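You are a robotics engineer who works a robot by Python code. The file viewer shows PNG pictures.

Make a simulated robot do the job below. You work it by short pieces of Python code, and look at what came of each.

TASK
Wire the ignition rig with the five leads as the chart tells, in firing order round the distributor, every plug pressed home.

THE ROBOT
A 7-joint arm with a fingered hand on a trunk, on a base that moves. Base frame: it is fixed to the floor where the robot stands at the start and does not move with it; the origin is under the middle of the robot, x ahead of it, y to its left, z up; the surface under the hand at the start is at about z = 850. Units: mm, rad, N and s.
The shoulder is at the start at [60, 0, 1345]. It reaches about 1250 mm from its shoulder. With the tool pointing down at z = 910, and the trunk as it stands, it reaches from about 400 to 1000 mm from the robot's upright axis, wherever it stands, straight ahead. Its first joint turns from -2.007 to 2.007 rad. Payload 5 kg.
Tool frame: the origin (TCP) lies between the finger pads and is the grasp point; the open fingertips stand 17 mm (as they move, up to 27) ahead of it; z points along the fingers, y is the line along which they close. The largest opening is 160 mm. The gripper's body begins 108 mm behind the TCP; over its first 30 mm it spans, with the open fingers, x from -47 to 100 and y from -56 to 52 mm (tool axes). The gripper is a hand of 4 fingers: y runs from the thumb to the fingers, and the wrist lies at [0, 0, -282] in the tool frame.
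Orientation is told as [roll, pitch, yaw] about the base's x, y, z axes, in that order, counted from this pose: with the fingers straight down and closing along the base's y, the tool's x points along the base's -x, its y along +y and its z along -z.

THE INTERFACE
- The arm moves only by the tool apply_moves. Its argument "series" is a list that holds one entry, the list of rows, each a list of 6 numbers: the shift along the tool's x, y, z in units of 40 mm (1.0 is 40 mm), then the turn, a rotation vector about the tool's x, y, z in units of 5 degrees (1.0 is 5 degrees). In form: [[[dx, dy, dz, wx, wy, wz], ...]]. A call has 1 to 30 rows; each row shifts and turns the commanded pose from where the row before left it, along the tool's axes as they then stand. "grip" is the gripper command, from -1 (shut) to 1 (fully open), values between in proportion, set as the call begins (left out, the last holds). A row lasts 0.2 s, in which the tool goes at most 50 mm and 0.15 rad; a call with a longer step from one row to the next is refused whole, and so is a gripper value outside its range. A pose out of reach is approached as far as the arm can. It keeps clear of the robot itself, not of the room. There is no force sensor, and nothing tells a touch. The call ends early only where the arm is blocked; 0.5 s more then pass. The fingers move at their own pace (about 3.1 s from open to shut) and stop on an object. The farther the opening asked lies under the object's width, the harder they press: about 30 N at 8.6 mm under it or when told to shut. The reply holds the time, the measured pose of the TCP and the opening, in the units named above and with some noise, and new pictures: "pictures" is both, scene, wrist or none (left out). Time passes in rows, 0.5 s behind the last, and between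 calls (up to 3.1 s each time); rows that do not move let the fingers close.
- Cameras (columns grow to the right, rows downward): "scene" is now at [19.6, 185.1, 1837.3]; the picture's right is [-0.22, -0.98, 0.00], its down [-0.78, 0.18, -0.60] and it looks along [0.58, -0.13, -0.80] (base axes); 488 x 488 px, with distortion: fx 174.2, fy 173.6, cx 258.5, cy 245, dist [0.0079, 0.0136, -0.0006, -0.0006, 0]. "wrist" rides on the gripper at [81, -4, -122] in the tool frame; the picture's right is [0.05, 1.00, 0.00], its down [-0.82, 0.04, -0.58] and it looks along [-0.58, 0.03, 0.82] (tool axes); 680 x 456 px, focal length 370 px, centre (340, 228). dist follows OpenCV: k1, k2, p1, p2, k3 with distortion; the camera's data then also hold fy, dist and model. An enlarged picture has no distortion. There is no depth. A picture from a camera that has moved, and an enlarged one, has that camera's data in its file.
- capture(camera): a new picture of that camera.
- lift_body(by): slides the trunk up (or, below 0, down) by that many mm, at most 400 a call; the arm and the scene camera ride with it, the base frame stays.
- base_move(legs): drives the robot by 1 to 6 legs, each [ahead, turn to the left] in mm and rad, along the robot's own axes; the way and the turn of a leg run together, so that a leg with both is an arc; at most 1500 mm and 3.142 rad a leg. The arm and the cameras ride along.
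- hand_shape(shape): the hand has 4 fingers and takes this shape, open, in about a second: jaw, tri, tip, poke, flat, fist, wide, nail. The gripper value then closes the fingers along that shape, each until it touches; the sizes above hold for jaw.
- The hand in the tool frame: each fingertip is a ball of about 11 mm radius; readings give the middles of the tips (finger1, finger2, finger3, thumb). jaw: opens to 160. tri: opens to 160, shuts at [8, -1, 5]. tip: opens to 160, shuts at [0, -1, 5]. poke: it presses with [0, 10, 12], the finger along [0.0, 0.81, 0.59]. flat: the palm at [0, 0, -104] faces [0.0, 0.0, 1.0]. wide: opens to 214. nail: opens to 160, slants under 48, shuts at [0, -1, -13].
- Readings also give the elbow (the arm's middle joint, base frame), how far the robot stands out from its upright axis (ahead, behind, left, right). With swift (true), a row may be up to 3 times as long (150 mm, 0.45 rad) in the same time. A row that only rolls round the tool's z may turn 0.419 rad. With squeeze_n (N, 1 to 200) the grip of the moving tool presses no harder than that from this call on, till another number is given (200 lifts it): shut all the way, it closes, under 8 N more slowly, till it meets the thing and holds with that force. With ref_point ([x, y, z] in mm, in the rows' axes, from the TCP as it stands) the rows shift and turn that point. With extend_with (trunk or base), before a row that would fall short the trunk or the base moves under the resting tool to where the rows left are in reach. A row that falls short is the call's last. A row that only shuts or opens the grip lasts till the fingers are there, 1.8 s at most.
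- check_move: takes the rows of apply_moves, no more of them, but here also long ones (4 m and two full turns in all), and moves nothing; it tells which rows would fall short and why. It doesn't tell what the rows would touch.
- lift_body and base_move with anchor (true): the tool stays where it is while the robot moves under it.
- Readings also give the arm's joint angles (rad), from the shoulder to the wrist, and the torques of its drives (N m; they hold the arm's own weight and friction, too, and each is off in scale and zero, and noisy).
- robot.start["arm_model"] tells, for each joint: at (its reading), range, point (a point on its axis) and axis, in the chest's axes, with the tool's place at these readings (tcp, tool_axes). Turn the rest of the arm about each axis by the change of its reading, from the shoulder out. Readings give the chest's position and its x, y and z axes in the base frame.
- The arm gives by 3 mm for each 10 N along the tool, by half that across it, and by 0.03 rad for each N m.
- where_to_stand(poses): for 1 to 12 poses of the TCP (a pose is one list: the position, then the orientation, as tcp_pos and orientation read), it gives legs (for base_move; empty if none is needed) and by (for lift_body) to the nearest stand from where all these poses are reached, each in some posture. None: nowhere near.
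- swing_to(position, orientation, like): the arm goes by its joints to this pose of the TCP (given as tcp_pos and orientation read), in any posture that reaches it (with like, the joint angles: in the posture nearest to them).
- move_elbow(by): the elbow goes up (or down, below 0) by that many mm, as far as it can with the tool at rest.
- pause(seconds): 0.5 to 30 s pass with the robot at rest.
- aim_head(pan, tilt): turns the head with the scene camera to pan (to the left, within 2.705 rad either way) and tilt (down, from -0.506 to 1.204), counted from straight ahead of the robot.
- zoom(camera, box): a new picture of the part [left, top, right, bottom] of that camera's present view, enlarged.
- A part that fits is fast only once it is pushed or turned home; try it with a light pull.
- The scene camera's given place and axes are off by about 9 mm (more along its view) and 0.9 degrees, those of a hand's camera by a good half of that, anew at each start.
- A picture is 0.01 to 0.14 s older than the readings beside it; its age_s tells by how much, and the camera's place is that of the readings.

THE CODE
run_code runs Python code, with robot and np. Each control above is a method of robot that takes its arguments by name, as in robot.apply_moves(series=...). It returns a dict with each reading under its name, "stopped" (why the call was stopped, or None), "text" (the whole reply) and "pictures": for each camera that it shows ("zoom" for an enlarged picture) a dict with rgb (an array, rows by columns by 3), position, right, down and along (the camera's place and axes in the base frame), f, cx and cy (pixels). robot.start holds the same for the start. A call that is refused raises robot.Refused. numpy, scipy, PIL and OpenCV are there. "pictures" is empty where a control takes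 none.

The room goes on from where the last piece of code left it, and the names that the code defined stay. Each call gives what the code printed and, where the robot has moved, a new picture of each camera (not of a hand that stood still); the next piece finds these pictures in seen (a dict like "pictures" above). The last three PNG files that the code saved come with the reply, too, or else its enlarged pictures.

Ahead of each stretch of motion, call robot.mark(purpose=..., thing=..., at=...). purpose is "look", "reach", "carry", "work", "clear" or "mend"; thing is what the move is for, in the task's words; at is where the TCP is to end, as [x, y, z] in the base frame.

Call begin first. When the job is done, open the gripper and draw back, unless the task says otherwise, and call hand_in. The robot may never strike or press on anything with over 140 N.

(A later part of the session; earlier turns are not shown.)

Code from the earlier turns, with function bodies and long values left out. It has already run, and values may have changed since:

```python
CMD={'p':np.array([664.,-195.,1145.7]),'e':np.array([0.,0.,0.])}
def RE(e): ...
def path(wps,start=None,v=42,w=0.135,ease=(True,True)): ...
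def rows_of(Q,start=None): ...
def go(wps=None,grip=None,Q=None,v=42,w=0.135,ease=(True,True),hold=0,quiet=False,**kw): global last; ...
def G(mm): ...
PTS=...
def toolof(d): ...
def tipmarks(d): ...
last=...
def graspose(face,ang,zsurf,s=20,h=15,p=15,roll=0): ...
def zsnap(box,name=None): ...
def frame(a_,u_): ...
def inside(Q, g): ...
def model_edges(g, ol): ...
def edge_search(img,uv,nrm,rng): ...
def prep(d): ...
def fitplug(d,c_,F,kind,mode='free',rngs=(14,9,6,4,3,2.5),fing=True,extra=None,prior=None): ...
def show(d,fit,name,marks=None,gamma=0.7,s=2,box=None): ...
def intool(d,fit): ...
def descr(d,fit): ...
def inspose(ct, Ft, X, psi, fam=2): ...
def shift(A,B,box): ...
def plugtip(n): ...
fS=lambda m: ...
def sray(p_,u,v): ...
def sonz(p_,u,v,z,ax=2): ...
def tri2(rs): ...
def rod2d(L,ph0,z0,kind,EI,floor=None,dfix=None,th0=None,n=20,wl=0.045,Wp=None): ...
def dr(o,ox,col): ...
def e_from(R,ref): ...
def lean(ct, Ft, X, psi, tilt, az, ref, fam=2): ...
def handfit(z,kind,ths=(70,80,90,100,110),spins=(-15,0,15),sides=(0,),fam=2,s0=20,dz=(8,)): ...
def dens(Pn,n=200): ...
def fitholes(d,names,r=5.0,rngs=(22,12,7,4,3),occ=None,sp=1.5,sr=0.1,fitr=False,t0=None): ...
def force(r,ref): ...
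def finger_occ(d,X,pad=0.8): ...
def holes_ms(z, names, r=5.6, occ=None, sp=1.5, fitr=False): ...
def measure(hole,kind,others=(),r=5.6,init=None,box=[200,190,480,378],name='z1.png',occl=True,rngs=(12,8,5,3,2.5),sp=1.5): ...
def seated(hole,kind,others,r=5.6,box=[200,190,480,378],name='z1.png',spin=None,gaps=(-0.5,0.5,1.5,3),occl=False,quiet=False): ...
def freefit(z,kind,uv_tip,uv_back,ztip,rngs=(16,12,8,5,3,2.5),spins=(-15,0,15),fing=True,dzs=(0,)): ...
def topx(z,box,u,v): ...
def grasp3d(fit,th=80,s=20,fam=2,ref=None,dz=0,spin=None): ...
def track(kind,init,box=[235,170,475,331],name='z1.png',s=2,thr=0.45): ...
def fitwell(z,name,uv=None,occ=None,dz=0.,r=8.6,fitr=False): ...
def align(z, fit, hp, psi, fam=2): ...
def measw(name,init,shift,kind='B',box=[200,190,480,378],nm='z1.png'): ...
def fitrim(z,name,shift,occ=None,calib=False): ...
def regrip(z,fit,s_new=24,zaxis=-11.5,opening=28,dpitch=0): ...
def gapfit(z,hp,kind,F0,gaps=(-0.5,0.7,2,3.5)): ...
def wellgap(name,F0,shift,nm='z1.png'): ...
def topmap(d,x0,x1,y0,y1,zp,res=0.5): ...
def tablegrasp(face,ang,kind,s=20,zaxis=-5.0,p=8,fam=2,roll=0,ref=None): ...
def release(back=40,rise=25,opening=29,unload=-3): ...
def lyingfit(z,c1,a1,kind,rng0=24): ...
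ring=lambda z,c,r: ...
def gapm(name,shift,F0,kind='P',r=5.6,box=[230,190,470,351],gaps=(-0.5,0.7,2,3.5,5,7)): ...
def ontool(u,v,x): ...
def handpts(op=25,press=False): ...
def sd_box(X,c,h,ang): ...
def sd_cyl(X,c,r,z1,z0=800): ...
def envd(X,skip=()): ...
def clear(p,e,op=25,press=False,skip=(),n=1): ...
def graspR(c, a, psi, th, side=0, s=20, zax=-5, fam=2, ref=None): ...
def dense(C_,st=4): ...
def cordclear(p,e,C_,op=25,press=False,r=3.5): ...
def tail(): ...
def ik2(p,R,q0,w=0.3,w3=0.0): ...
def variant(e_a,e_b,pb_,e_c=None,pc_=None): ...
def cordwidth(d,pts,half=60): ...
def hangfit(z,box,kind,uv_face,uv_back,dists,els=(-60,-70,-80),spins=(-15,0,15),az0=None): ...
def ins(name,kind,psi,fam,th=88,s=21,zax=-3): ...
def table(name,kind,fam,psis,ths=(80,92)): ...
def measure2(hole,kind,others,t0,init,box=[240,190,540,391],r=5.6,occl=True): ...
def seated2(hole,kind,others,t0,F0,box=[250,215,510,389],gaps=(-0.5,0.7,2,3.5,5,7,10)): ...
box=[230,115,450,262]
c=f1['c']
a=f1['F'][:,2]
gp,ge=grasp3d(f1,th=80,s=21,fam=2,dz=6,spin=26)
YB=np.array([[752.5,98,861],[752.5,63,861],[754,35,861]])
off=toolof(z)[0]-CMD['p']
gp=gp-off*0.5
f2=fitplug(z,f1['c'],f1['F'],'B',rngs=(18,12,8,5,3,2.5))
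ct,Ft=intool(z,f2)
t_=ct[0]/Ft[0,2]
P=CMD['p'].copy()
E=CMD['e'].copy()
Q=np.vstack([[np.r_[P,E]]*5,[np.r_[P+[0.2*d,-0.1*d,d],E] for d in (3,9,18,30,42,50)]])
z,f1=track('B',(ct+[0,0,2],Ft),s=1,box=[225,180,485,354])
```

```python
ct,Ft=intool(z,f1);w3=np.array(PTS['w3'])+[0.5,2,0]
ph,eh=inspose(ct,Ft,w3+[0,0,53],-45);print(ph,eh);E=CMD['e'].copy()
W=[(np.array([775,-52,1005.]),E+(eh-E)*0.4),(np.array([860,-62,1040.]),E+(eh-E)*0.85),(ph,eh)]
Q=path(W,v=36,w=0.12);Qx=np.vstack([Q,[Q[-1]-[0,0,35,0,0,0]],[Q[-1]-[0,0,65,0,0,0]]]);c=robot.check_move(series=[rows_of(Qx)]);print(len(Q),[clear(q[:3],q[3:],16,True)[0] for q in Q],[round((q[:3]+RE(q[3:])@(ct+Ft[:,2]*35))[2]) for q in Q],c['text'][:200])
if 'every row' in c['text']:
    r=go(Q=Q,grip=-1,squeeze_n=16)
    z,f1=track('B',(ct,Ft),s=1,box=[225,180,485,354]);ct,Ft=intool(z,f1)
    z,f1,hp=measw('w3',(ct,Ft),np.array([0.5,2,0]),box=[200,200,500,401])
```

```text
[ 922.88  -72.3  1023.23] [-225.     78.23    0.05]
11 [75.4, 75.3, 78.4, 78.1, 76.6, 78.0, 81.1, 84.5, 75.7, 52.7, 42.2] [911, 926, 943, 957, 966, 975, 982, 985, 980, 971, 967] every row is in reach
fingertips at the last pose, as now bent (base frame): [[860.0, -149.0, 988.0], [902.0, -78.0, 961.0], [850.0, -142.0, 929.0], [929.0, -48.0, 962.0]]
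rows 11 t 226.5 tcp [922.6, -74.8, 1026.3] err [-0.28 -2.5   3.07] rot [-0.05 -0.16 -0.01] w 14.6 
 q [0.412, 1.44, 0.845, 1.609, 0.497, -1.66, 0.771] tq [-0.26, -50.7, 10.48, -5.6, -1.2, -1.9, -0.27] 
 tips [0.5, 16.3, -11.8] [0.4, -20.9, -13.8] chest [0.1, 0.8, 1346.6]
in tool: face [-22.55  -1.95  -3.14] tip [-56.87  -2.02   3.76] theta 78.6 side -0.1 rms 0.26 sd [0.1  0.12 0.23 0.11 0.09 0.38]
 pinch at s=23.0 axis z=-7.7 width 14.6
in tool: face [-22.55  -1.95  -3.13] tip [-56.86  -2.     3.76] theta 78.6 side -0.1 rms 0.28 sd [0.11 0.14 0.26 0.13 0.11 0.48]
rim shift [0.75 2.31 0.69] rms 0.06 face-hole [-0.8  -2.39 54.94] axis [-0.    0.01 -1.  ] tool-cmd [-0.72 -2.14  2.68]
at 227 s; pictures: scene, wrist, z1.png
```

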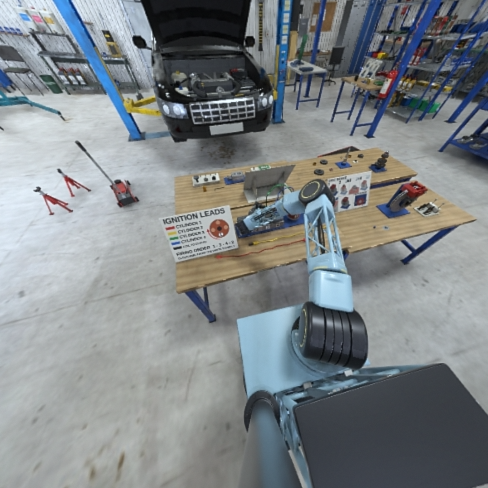

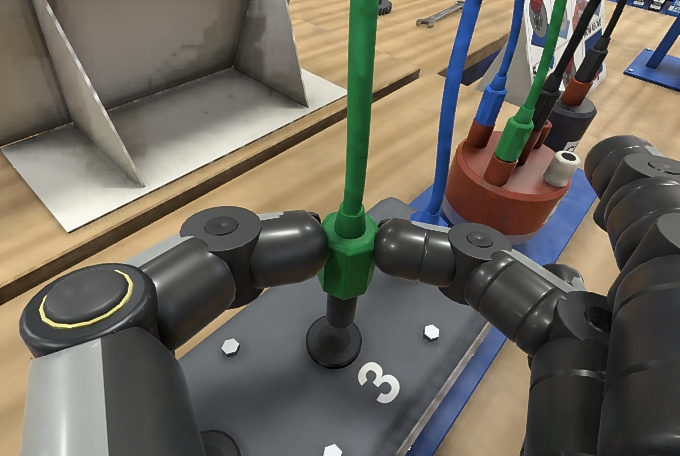

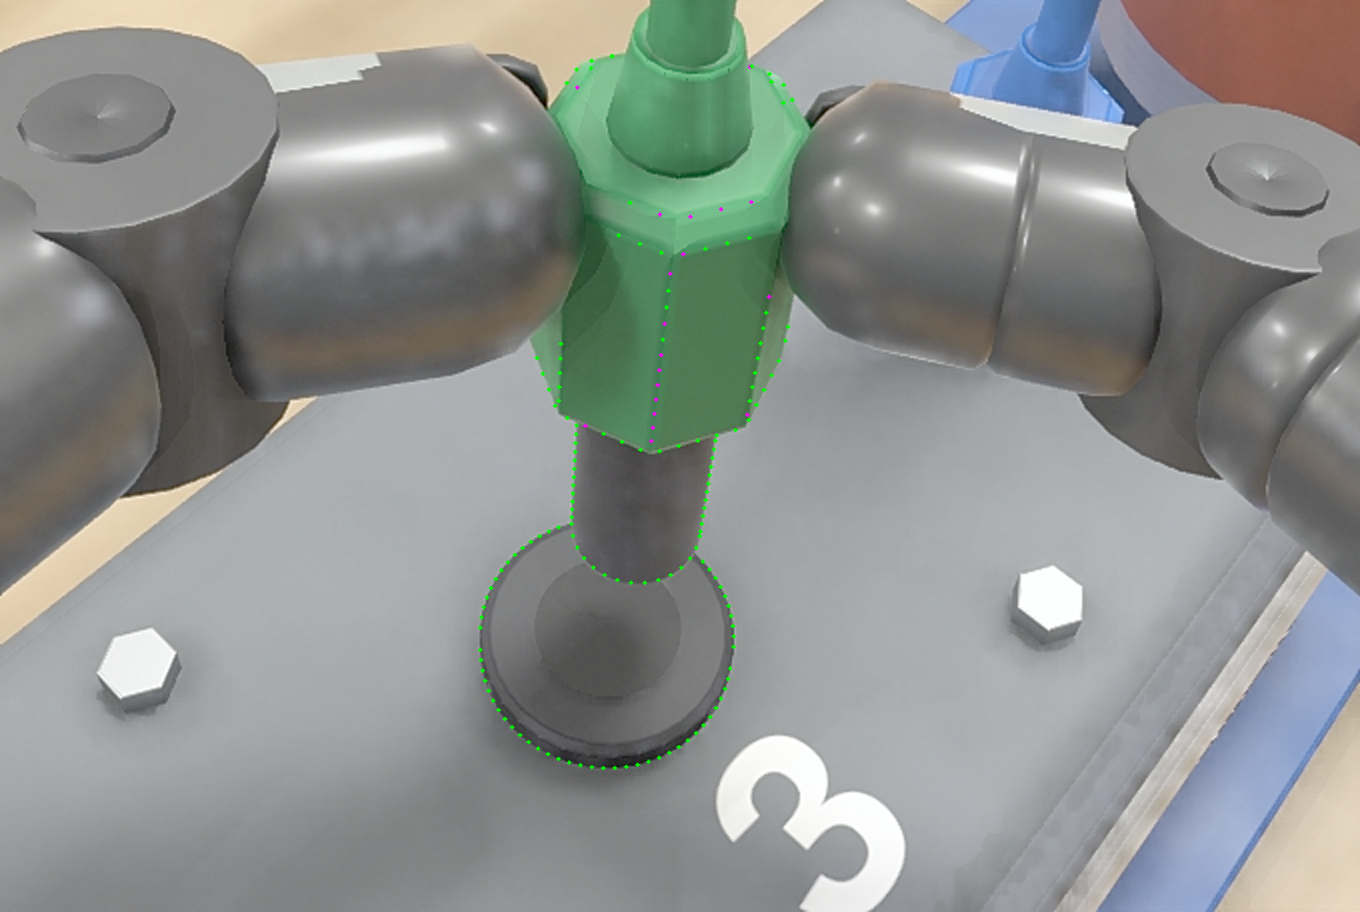

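```python
Ps,Es=align(z,f1,hp,-45);print(Ps,Es);ct,Ft=intool(z,f1);shiftW=hp-PTS['w3']
r=go([(Ps+[0,0,47],Es),(Ps+[0,0,38.5],Es)],v=10,ease=(False,True));ref0=r
z,f1,hp=measw('w3',(ct,Ft),shiftW,box=[220,200,480,374]);print('tip-hole',f1['tip']-hp)
```

```text
[923.64 -69.82 968.33] [-225.21   78.43    0.22]
rows 3 t 227.5 tcp [923.6, -70.9, 1007.5] err [-0.04 -1.08  0.67] rot [ 0.23 -0.15  0.31] w 14.6 
 q [0.398, 1.466, 0.833, 1.585, 0.487, -1.656, 0.784] tq [-1.82, -49.85, 10.67, -5.46, -1.17, -1.91, -0.33] 
 tips [0.5, 16.3, -11.8] [0.4, -20.9, -13.8] chest [0.2, 0.8, 1346.6]
in tool: face [-22.92  -1.9   -2.75] tip [-57.33  -2.     3.63] theta 79.5 side -0.2 rms 0.44 sd [0.11 0.14 0.24 0.12 0.1  0.39]
rim shift [1.38 1.99 0.7 ] rms 0.09 face-hole [ 0.51  0.72 36.11] axis [-0.01  0.02 -1.  ] tool-cmd [ 0.29 -1.6   0.7 ]
tip-hole [0.13 1.29 1.12]
at 228 s; pictures: scene, wrist, z1.png
```

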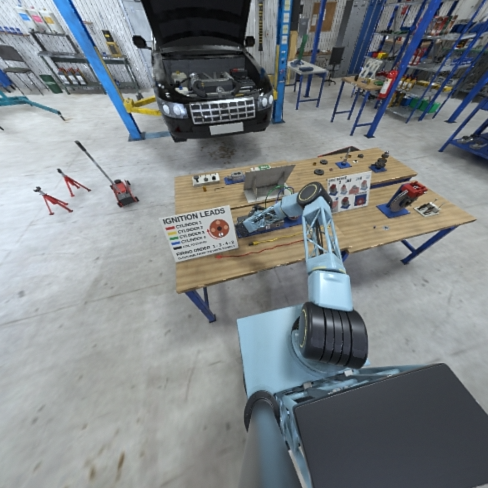

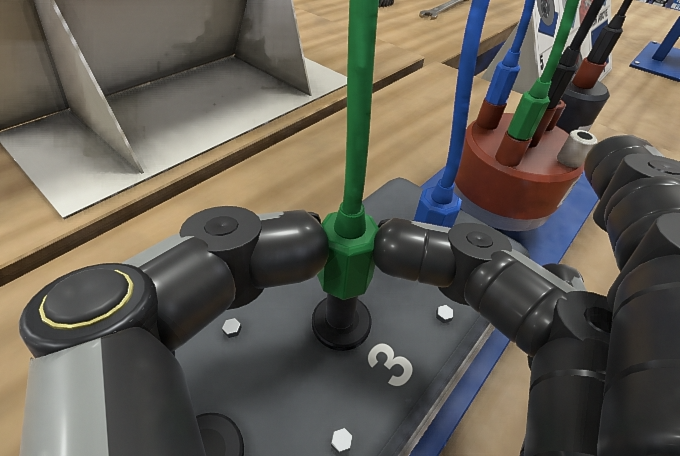

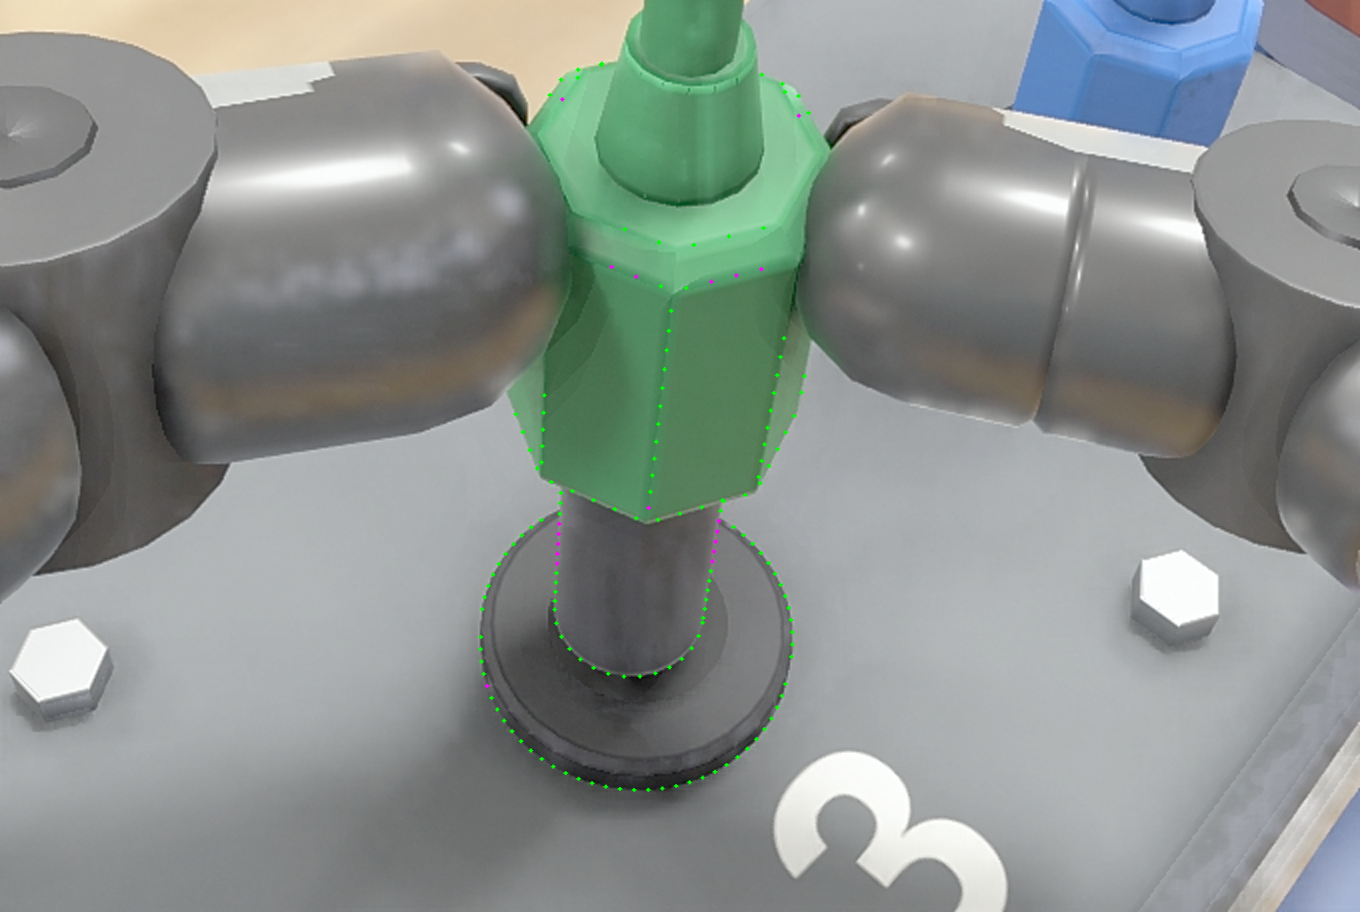

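```python
robot.mark(purpose='work',thing='green lead boot into well 3',at=[923,-71,970])
ct,Ft=intool(z,f1);shiftW=hp-PTS['w3']
P=CMD['p']+[-0.4,-1.0,0];E=CMD['e'].copy();zt=RE(E)[:,2]
r=go(Q=np.array([np.r_[P+[0,0,-d],E] for d in (0.3,3,8,14,21,28,34,38,40)]),grip=-1,squeeze_n=200)
print('F',force(r,ref0))
z,f1,hp=wellgap('w3',f1['F'],shiftW)
```

```text
rows 9 t 229.7 tcp [923.2, -71.4, 973.5] err [-0.04 -0.58  6.67] rot [ 0.26 -0.35  0.29] w 12.5 
 q [0.384, 1.534, 0.815, 1.531, 0.447, -1.653, 0.801] tq [-0.63, -38.3, 7.55, -0.16, 0.7, 1.3, -0.29] 
 tips [0.5, 16.3, -11.8] [-0.4, -19.7, -13.4] chest [-0.7, -0.3, 1351.9]
F [ 0.07 -1.53 13.91]
in tool: face [-22.37  -1.26  -2.5 ] tip [-56.8   -1.21   3.77] theta 79.7 side 0.1 rms 0.18 sd [0.06 0.08 0.16 0.22 0.2  0.34]
GAP face-hole [-0.01  0.05  2.69] axis [-0.01  0.02 -1.  ] tool-cmd [0.56 0.67 6.67]
at 230 s; pictures: scene, wrist, z1.png
```

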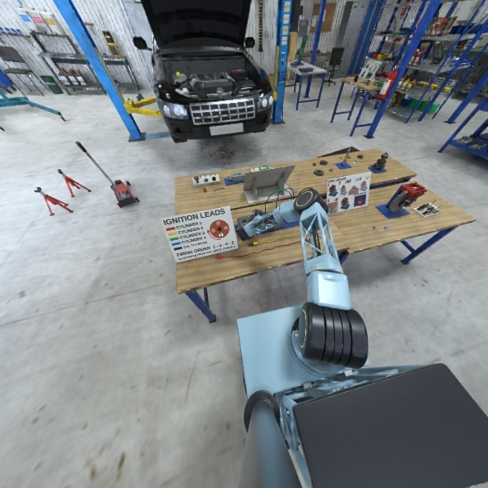

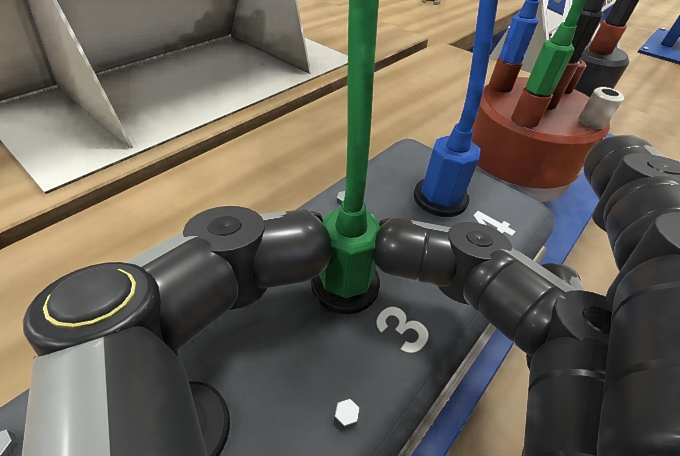

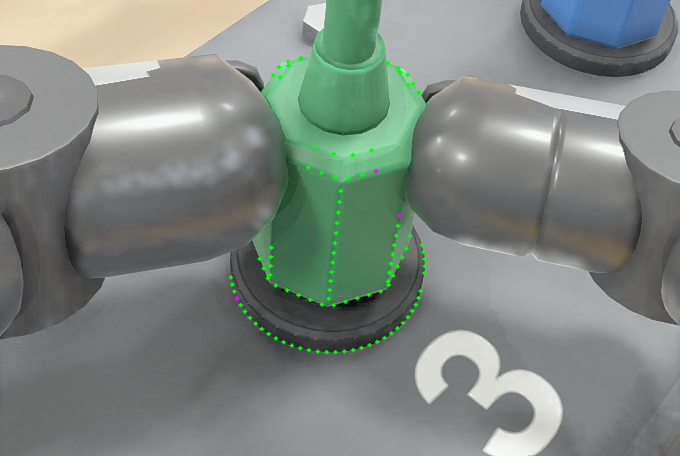

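```python
P=CMD['p'].copy();E=CMD['e'].copy()
r=go(Q=np.array([np.r_[P+[0,0,-d],E] for d in (2.5,5.5,8,9.5,9.5)]))
print('F',force(r,ref0))
z,f1,hp=wellgap('w3',f1['F'],shiftW)
```

```text
rows 5 t 230.7 tcp [924.0, -72.3, 970.6] err [ 0.76 -1.48 13.27] rot [ 0.21 -0.63  0.27] w 13.0 
 q [0.382, 1.541, 0.812, 1.52, 0.442, -1.649, 0.806] tq [1.71, -26.94, 4.4, 1.45, 2.59, 4.51, -0.34] 
 tips [0.5, 16.3, -11.8] [-0.4, -19.7, -13.4] chest [-1.9, -0.2, 1352.4]
F [-5.15  0.35 28.78]
in tool: face [-21.99  -1.24  -2.78] tip [-56.45  -1.16   3.37] theta 79.9 side 0.1 rms 0.24 sd [0.1  0.12 0.24 0.24 0.22 0.33]
GAP face-hole [-0.29  0.39  0.05] axis [-0.01  0.02 -1.  ] tool-cmd [-0.3   0.27 14.05]
at 231 s; pictures: scene, wrist, z1.png
```

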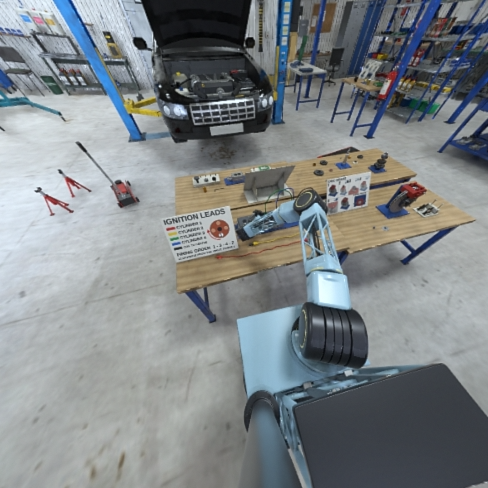

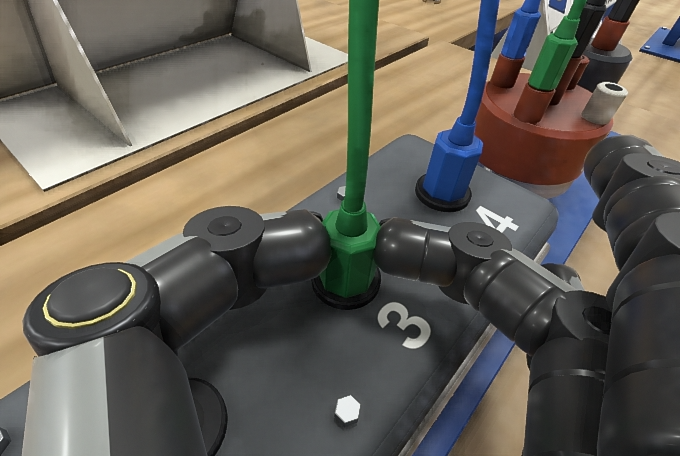

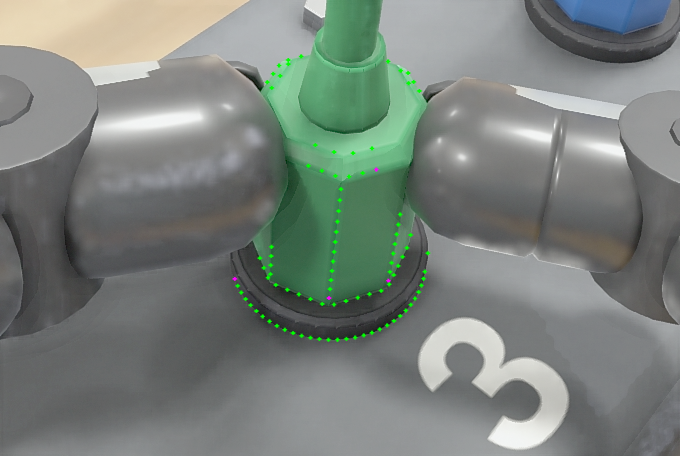

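```python
P=CMD['p'].copy();E=CMD['e'].copy()
r=go(Q=np.array([np.r_[P+[0,0,d],E] for d in (7,13,16.5,18)]))
print('F',force(r,ref0))
z,f1,hp=wellgap('w3',f1['F'],shiftW)
z2=zsnap([290,255,403,331]);show(z2,None,'z2.png',gamma=0.45,s=1)
z3=zsnap([385,150,498,226]);show(z3,None,'z3.png',gamma=0.45,s=1)
```

```text
rows 4 t 232.0 tcp [923.9, -71.6, 973.0] err [ 0.66 -0.78 -2.33] rot [ 0.08 -0.17  0.43] w 11.9 
 q [0.384, 1.527, 0.812, 1.536, 0.452, -1.651, 0.801] tq [0.37, -65.38, 12.61, -10.57, -3.32, -5.94, -0.32] 
 tips [0.5, 16.3, -11.8] [-0.4, -19.7, -13.4] chest [1.7, 0.5, 1350.9]
F [  1.45   3.7  -16.63]
in tool: face [-23.46  -1.48  -2.27] tip [-57.99  -1.71   3.43] theta 80.6 side -0.4 rms 0.39 sd [0.07 0.1  0.2  0.25 0.23 0.34]
GAP face-hole [0.   0.08 1.21] axis [-0.02  0.03 -1.  ] tool-cmd [ 0.54 -1.1  -1.6 ]
at 232 s; pictures: scene, wrist, z1.png, z2.png, z3.png
```

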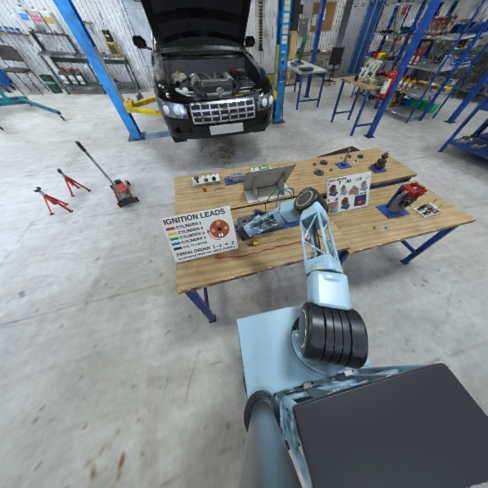

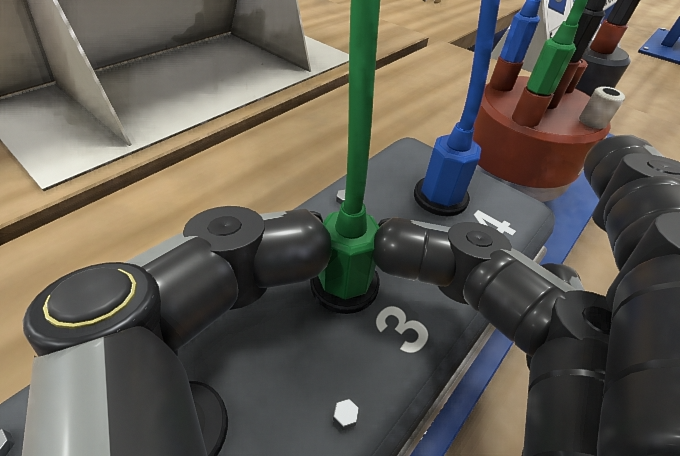

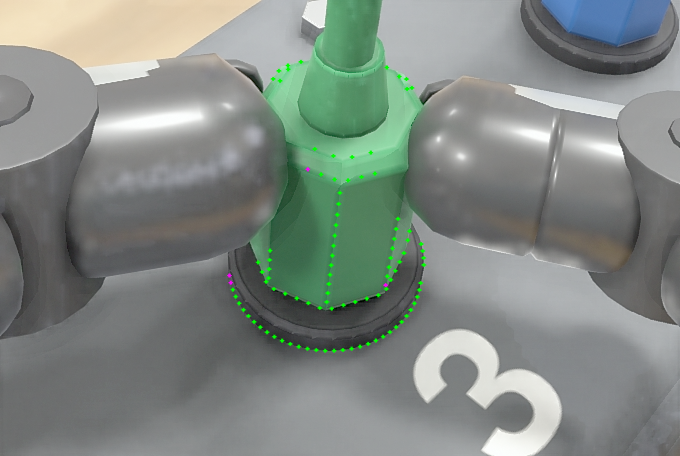

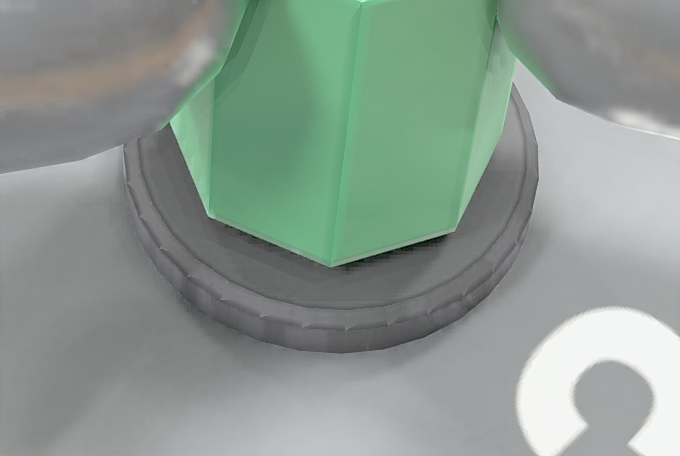

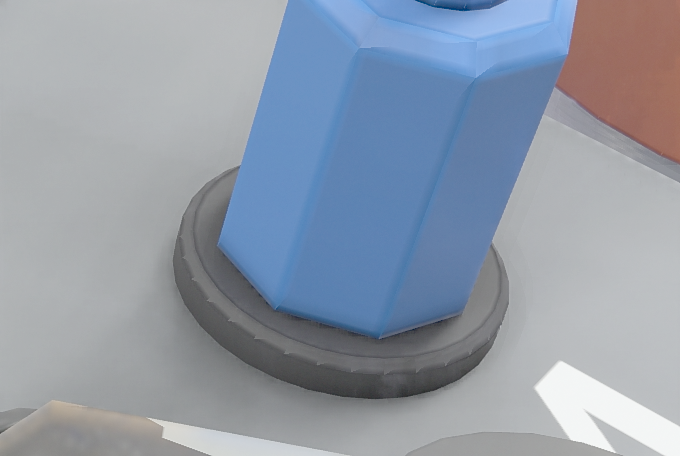

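```python
P=CMD['p'].copy();E=CMD['e'].copy()
r=go(Q=np.array([np.r_[P+[0,0,-d],E] for d in (6,12,17,20,20.5)]))
print('F',force(r,ref0))
z,f1,hp=wellgap('w3',f1['F'],shiftW)
z2=zsnap([290,255,403,331]);show(z2,None,'z2.png',gamma=0.45,s=1)
```

```text
rows 5 t 233.0 tcp [924.3, -70.5, 969.9] err [ 1.06  0.32 15.07] rot [-0.08 -0.75  0.  ] w 12.6 
 q [0.377, 1.543, 0.806, 1.515, 0.443, -1.653, 0.808] tq [-0.65, -25.72, 4.58, 1.48, 2.28, 5.24, -0.26] 
 tips [0.5, 16.3, -11.8] [-0.4, -19.7, -13.4] chest [-2.7, 0.7, 1352.2]
F [-7.26 -1.35 30.2 ]
in tool: face [-22.02  -1.14  -3.15] tip [-56.58  -1.05   2.43] theta 80.8 side 0.1 rms 0.33 sd [0.06 0.09 0.17 0.24 0.22 0.33]
GAP face-hole [ 0.03  0.05 -0.3 ] axis [-0.02  0.02 -1.  ] tool-cmd [ 0.9  -2.05 15.72]
at 233 s; pictures: scene, wrist, z1.png, z2.png
```

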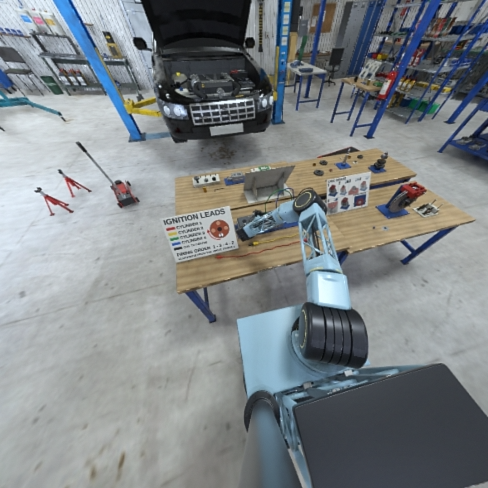

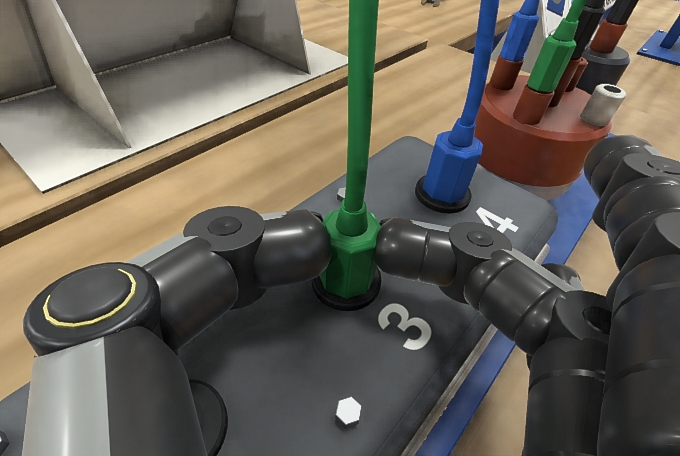

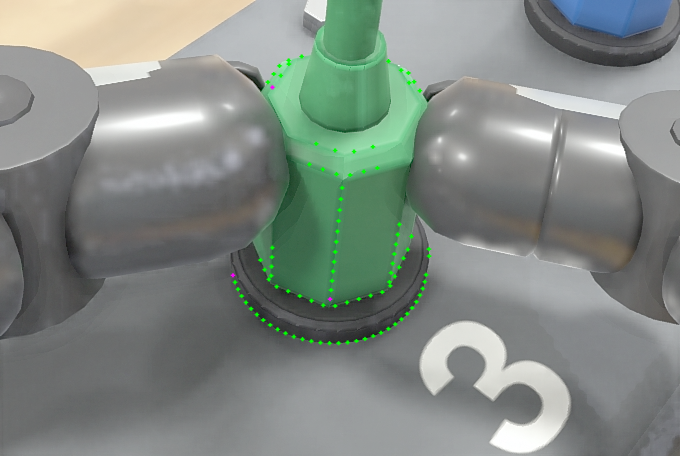

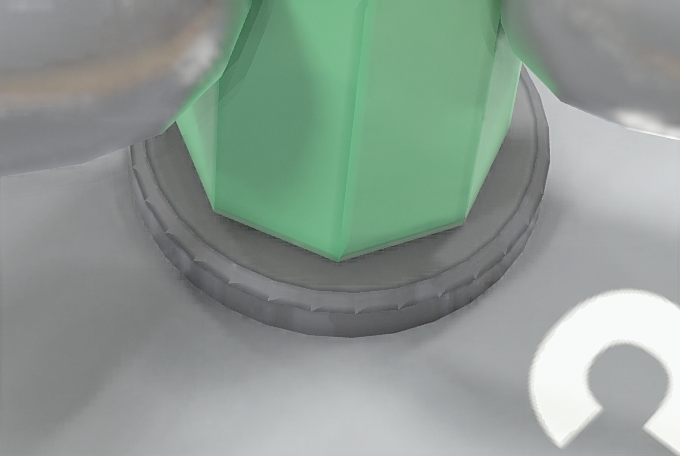

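```python
P=CMD['p'].copy();E=CMD['e'].copy()
r=go(Q=np.array([np.r_[P+[0,0,d],E] for d in (7,13,16.5,18)]))
print('F',force(r,ref0))
z,f1,hp=wellgap('w3',f1['F'],shiftW)
z2=zsnap([290,255,403,331]);show(z2,None,'z2.png',gamma=0.45,s=1)
```

```text
rows 4 t 234.1 tcp [923.5, -71.2, 972.1] err [ 0.26 -0.38 -0.73] rot [-0.02 -0.07  0.39] w 12.1 
 q [0.379, 1.531, 0.806, 1.531, 0.456, -1.651, 0.803] tq [-1.01, -61.62, 12.01, -8.74, -2.98, -4.68, -0.26] 
 tips [0.5, 16.3, -11.8] [-0.4, -19.7, -13.4] chest [0.6, -0.4, 1351.8]
F [  0.85   1.71 -12.32]
in tool: face [-22.69  -1.29  -2.52] tip [-57.2   -1.37   3.32] theta 80.4 side -0.1 rms 0.23 sd [0.07 0.08 0.18 0.23 0.2  0.32]
GAP face-hole [ 0.11  0.04 -0.3 ] axis [-0.03  0.02 -1.  ] tool-cmd [ 1.75 -0.17 -1.82]
at 234 s; pictures: scene, wrist, z1.png, z2.png
```

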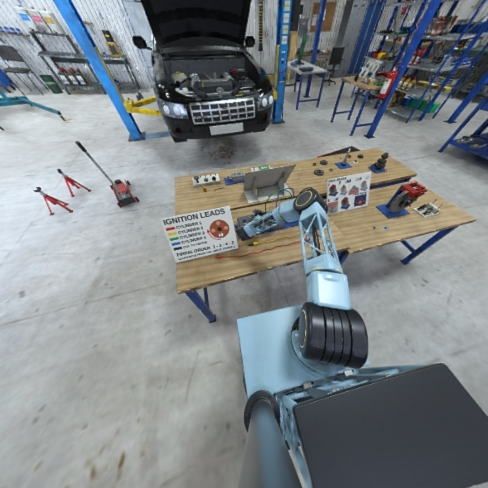

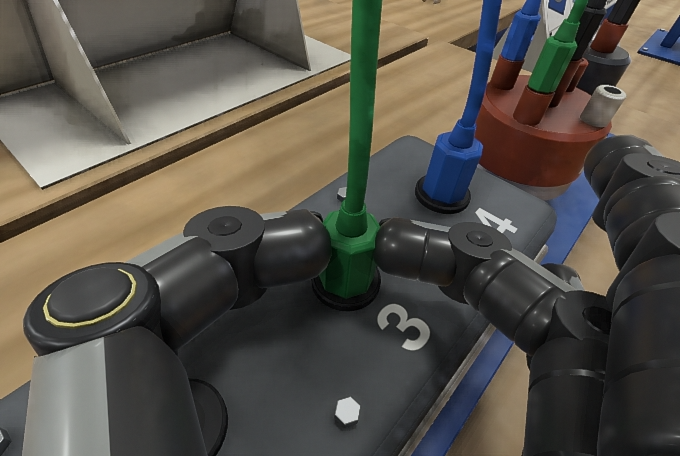

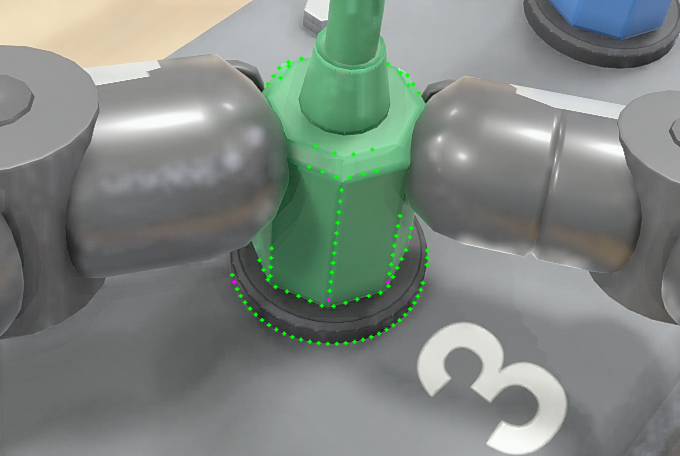

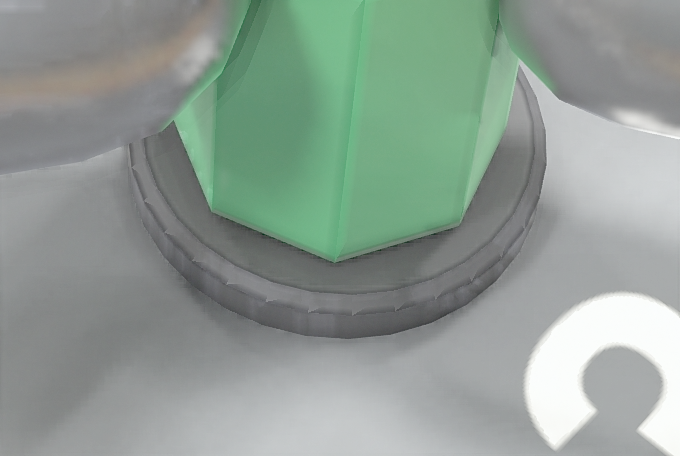

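```python
robot.mark(purpose='mend',thing='green lead boot in well 3, slid by the pull test',at=[923,-71,1012])
P=CMD['p'].copy();E=CMD['e'].copy()
r=go(Q=np.array([np.r_[P+[0,0,d],E] for d in (2,4)]))
print('F',force(r,ref0))
z,f1,hp=wellgap('w3',f1['F'],shiftW)
```

```text
rows 2 t 234.8 tcp [924.3, -70.4, 973.9] err [ 1.06  0.42 -2.93] rot [-0.11 -0.07  0.22] w 12.2 
 q [0.38, 1.525, 0.808, 1.534, 0.457, -1.653, 0.801] tq [-0.23, -66.27, 13.62, -10.41, -3.53, -5.7, -0.33] 
 tips [0.5, 16.3, -11.8] [-0.4, -19.7, -13.4] chest [0.9, -0.4, 1352.0]
F [  0.73   2.7  -16.97]
in tool: face [-22.35  -1.23  -2.92] tip [-56.68  -1.23   3.89] theta 78.8 side 0.0 rms 0.20 sd [0.09 0.12 0.25 0.26 0.23 0.32]
GAP face-hole [-0.13  0.46  3.  ] axis [-0.  0. -1.] tool-cmd [ 0.79 -0.05 -2.81]
at 235 s; pictures: scene, wrist, z1.png
```

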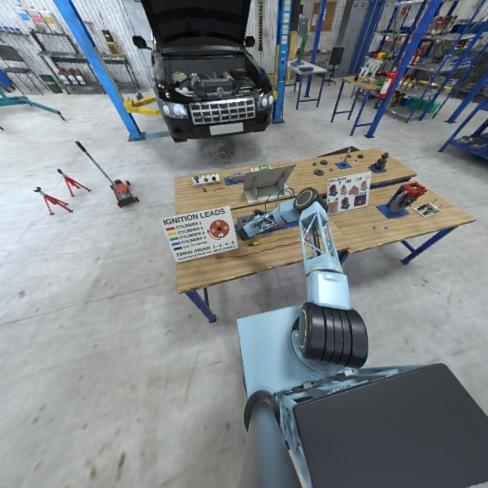

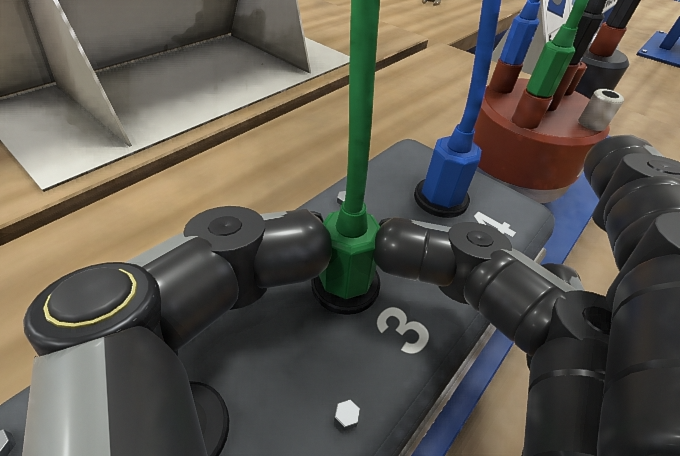

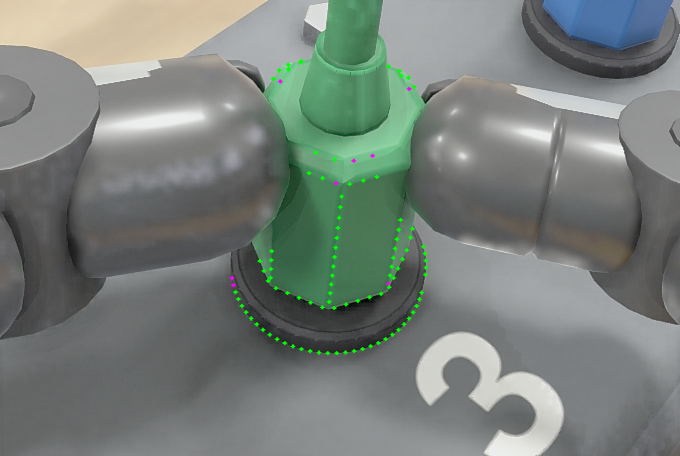

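```python
P=CMD['p'].copy();E=CMD['e'].copy()
r=go(Q=np.array([np.r_[P+[0,0,d],E] for d in (3,7,10)]))
print('F',force(r,ref0))
z,f1,hp=measw('w3',(ct,Ft),shiftW,box=[220,200,480,374])
```

```text
rows 3 t 235.7 tcp [924.2, -72.0, 983.3] err [ 0.96 -1.18 -3.53] rot [-0.07 -0.1   0.33] w 12.2 
 q [0.386, 1.511, 0.813, 1.548, 0.463, -1.653, 0.798] tq [1.7, -66.4, 13.36, -11.04, -3.41, -6.17, -0.36] 
 tips [0.5, 16.3, -11.8] [-0.4, -19.7, -13.4] chest [1.0, -0.3, 1352.0]
F [  1.21   4.57 -17.53]
in tool: face [-23.15  -1.36  -2.65] tip [-57.72  -1.65   2.8 ] theta 81.0 side -0.5 rms 0.24 sd [0.1  0.14 0.27 0.27 0.24 0.37]
rim shift [2.02 2.55 2.1 ] rms 0.08 face-hole [ 0.29 -0.22 10.69] axis [-0.03  0.04 -1.  ] tool-cmd [ 1.49 -0.46 -3.05]
at 236 s; pictures: scene, wrist, z1.png
```

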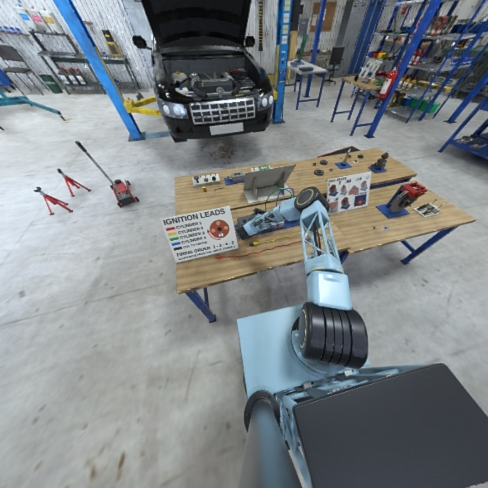

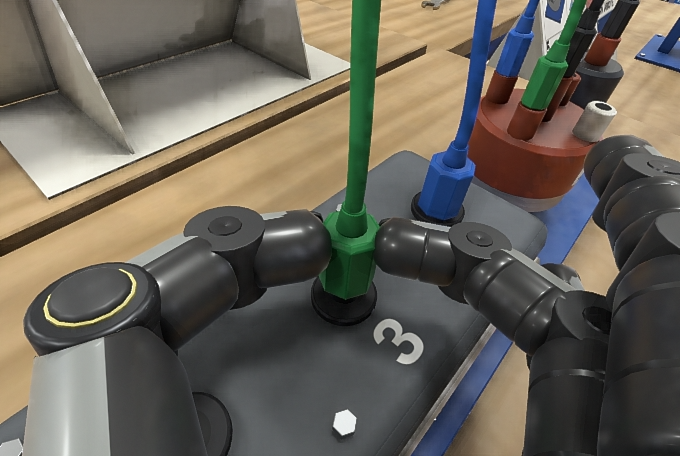

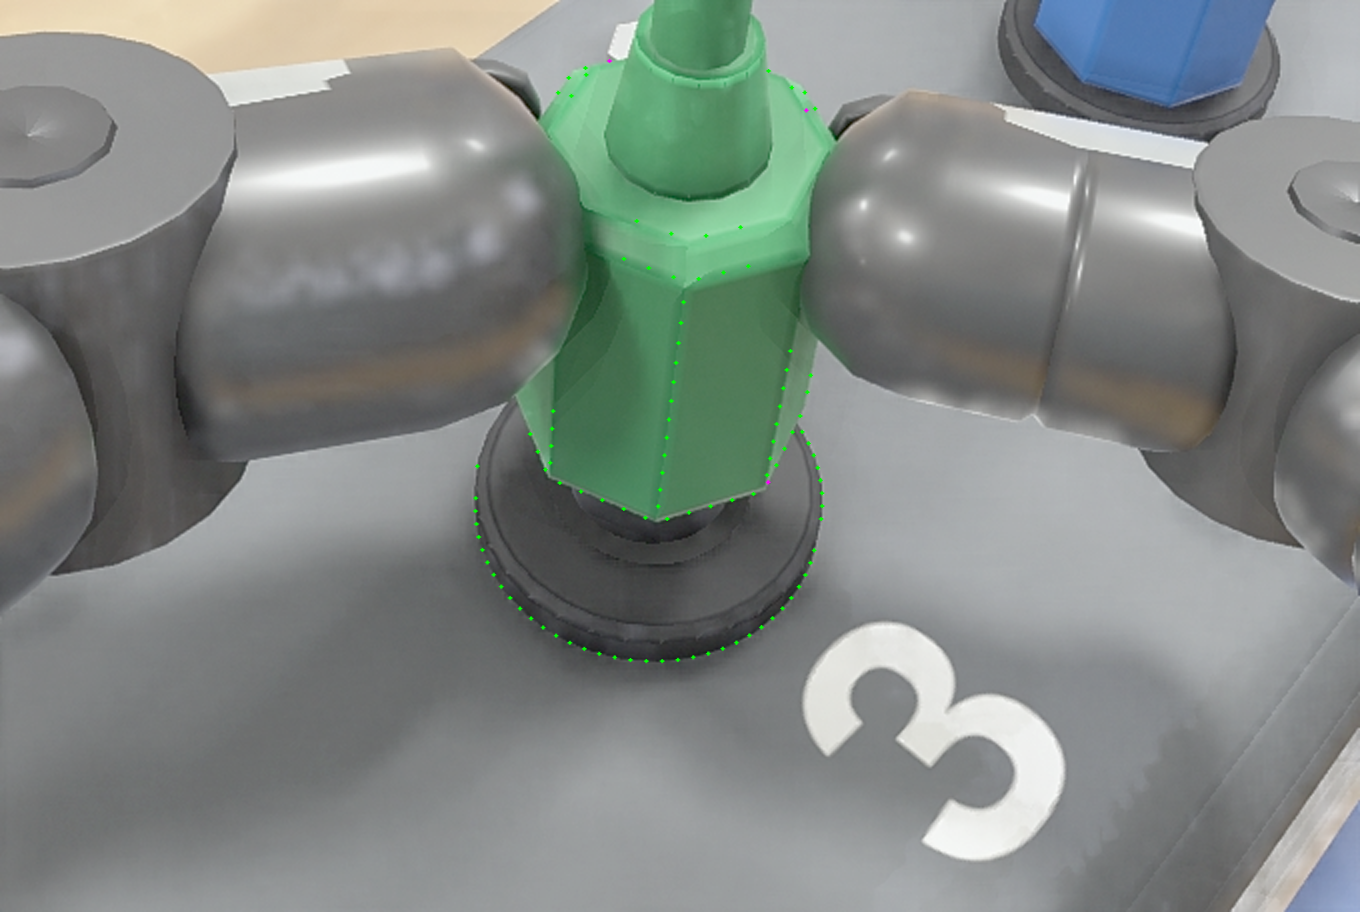

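```python
P=CMD['p'].copy();E=CMD['e'].copy();print(P)
r=go(Q=np.array([np.r_[P+[0,0,-d],E] for d in (6,13,20,26,31,35,37,37)]))
print('F',force(r,ref0))
z,f1,hp=wellgap('w3',f1['F'],shiftW)
z2=zsnap([290,255,403,331]);show(z2,None,'z2.png',gamma=0.45,s=1)
```

```text
[923.24 -70.82 986.83]
rows 8 t 237.5 tcp [925.3, -71.1, 964.7] err [ 2.06 -0.28 14.87] rot [-0.07 -0.75  0.23] w 12.9 
 q [0.375, 1.543, 0.808, 1.513, 0.442, -1.653, 0.806] tq [-0.6, -25.96, 5.39, 1.29, 2.16, 6.46, -0.23] 
 tips [0.5, 16.3, -11.8] [-0.4, -19.7, -13.4] chest [-1.9, 0.5, 1348.3]
F [-11.6   -1.73  32.93]
in tool: face [-18.2   -0.88  -4.15] tip [-52.77  -0.83   1.28] theta 81.1 side 0.1 rms 0.42 sd [0.09 0.12 0.22 0.21 0.19 0.33]
GAP face-hole [ 0.36 -0.26 -1.06] axis [-0.02  0.03 -1.  ] tool-cmd [ 1.05 -0.77 14.78]
at 237 s; pictures: scene, wrist, z1.png, z2.png
```

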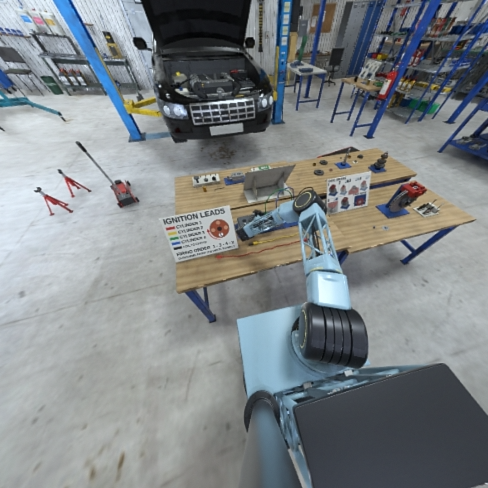

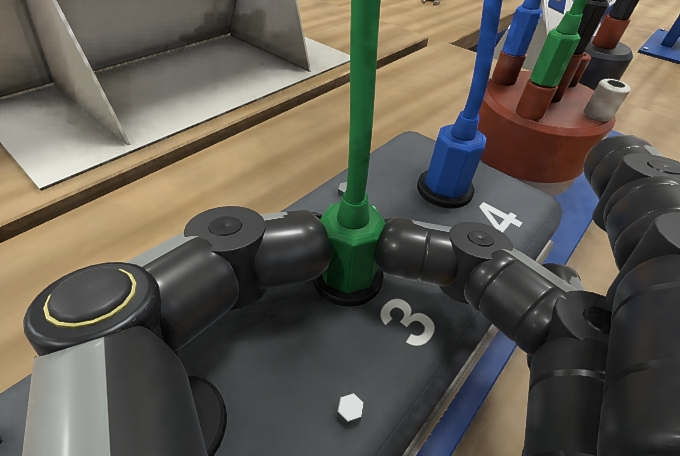

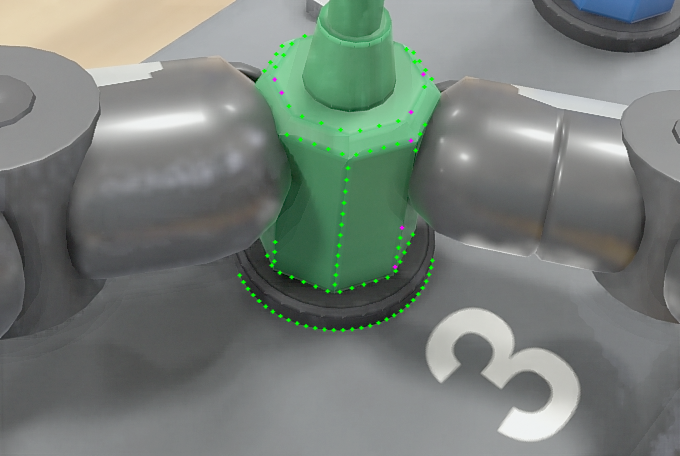

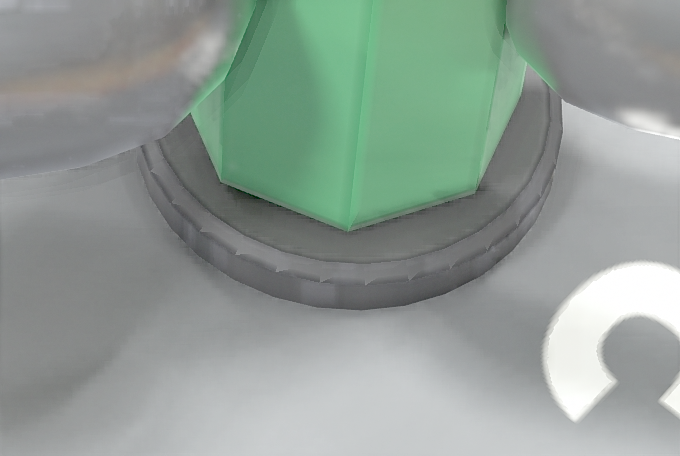

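```python
P=CMD['p'].copy();E=CMD['e'].copy()
r=go(Q=np.array([np.r_[P+[0,0,d],E] for d in (7,14,19,22)]))
print('F',force(r,ref0))
z,f1,hp=wellgap('w3',f1['F'],shiftW)
```

```text
rows 4 t 238.6 tcp [923.9, -71.1, 969.1] err [ 0.66 -0.28 -2.73] rot [-0.02  0.01  0.11] w 11.8 
 q [0.382, 1.527, 0.808, 1.534, 0.454, -1.651, 0.803] tq [0.63, -66.37, 12.9, -11.1, -3.56, -6.25, -0.27] 
 tips [0.5, 16.3, -11.8] [-0.4, -19.7, -13.4] chest [0.8, -0.6, 1348.5]
F [  1.25   4.01 -17.93]
in tool: face [-18.82  -1.27  -3.45] tip [-53.16  -1.38   3.3 ] theta 78.9 side -0.2 rms 0.20 sd [0.09 0.12 0.23 0.24 0.19 0.33]
GAP face-hole [-0.09  0.24  1.78] axis [-0.  0. -1.] tool-cmd [ 0.58  0.6  -2.32]
at 239 s; pictures: scene, wrist, z1.png
```

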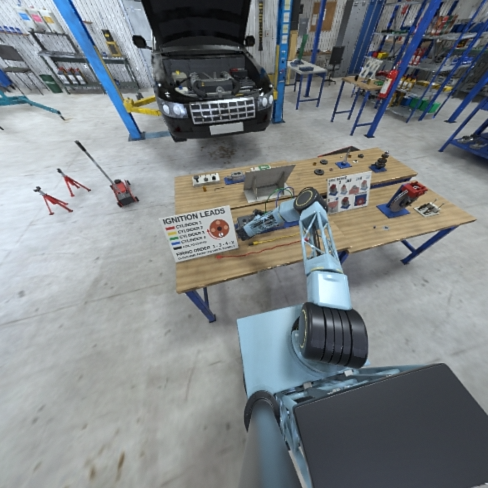

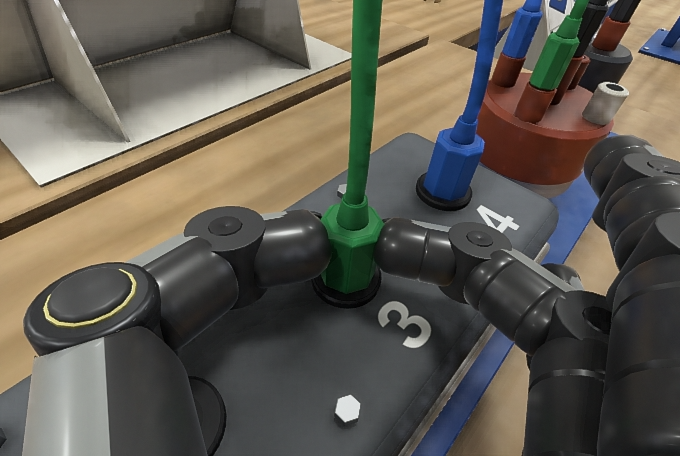

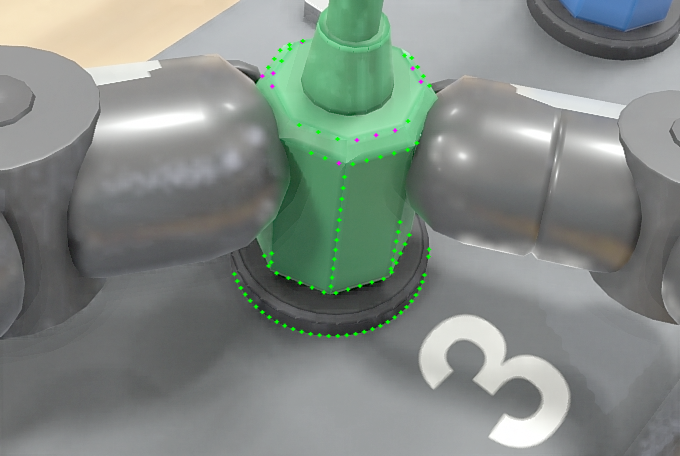

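```python
P=CMD['p'].copy();E=CMD['e'].copy();ct,Ft=intool(z,f1)
r=go(Q=np.array([np.r_[P+[0,0,d],E] for d in (5,13,22,30,35)]))
print('F',force(r,ref0))
z,f1,hp=measw('w3',(ct,Ft),shiftW,box=[220,200,480,374]);print('tip-hole',f1['tip']-hp)
```

```text
rows 5 t 240.1 tcp [922.3, -70.4, 1008.5] err [-0.94  0.42  1.67] rot [0.17 0.07 0.15] w 11.7 
 q [0.4, 1.468, 0.834, 1.588, 0.487, -1.662, 0.78] tq [-1.02, -51.45, 10.26, -6.07, -1.28, -2.03, -0.25] 
 tips [0.5, 16.3, -11.8] [-0.4, -19.7, -13.4] chest [0.5, 0.6, 1347.6]
F [-0.85  0.99 -0.55]
in tool: face [-19.04  -1.29  -3.86] tip [-53.73  -1.45   0.75] theta 82.4 side -0.3 rms 0.34 sd [0.09 0.11 0.2  0.11 0.1  0.38]
rim shift [2.01 2.39 0.23] rms 0.07 face-hole [-1.51  1.04 42.02] axis [-0.05  0.05 -1.  ] tool-cmd [-0.02  0.41  2.13]
tip-hole [-3.17  2.81  7.11]
at 240 s; pictures: scene, wrist, z1.png
```

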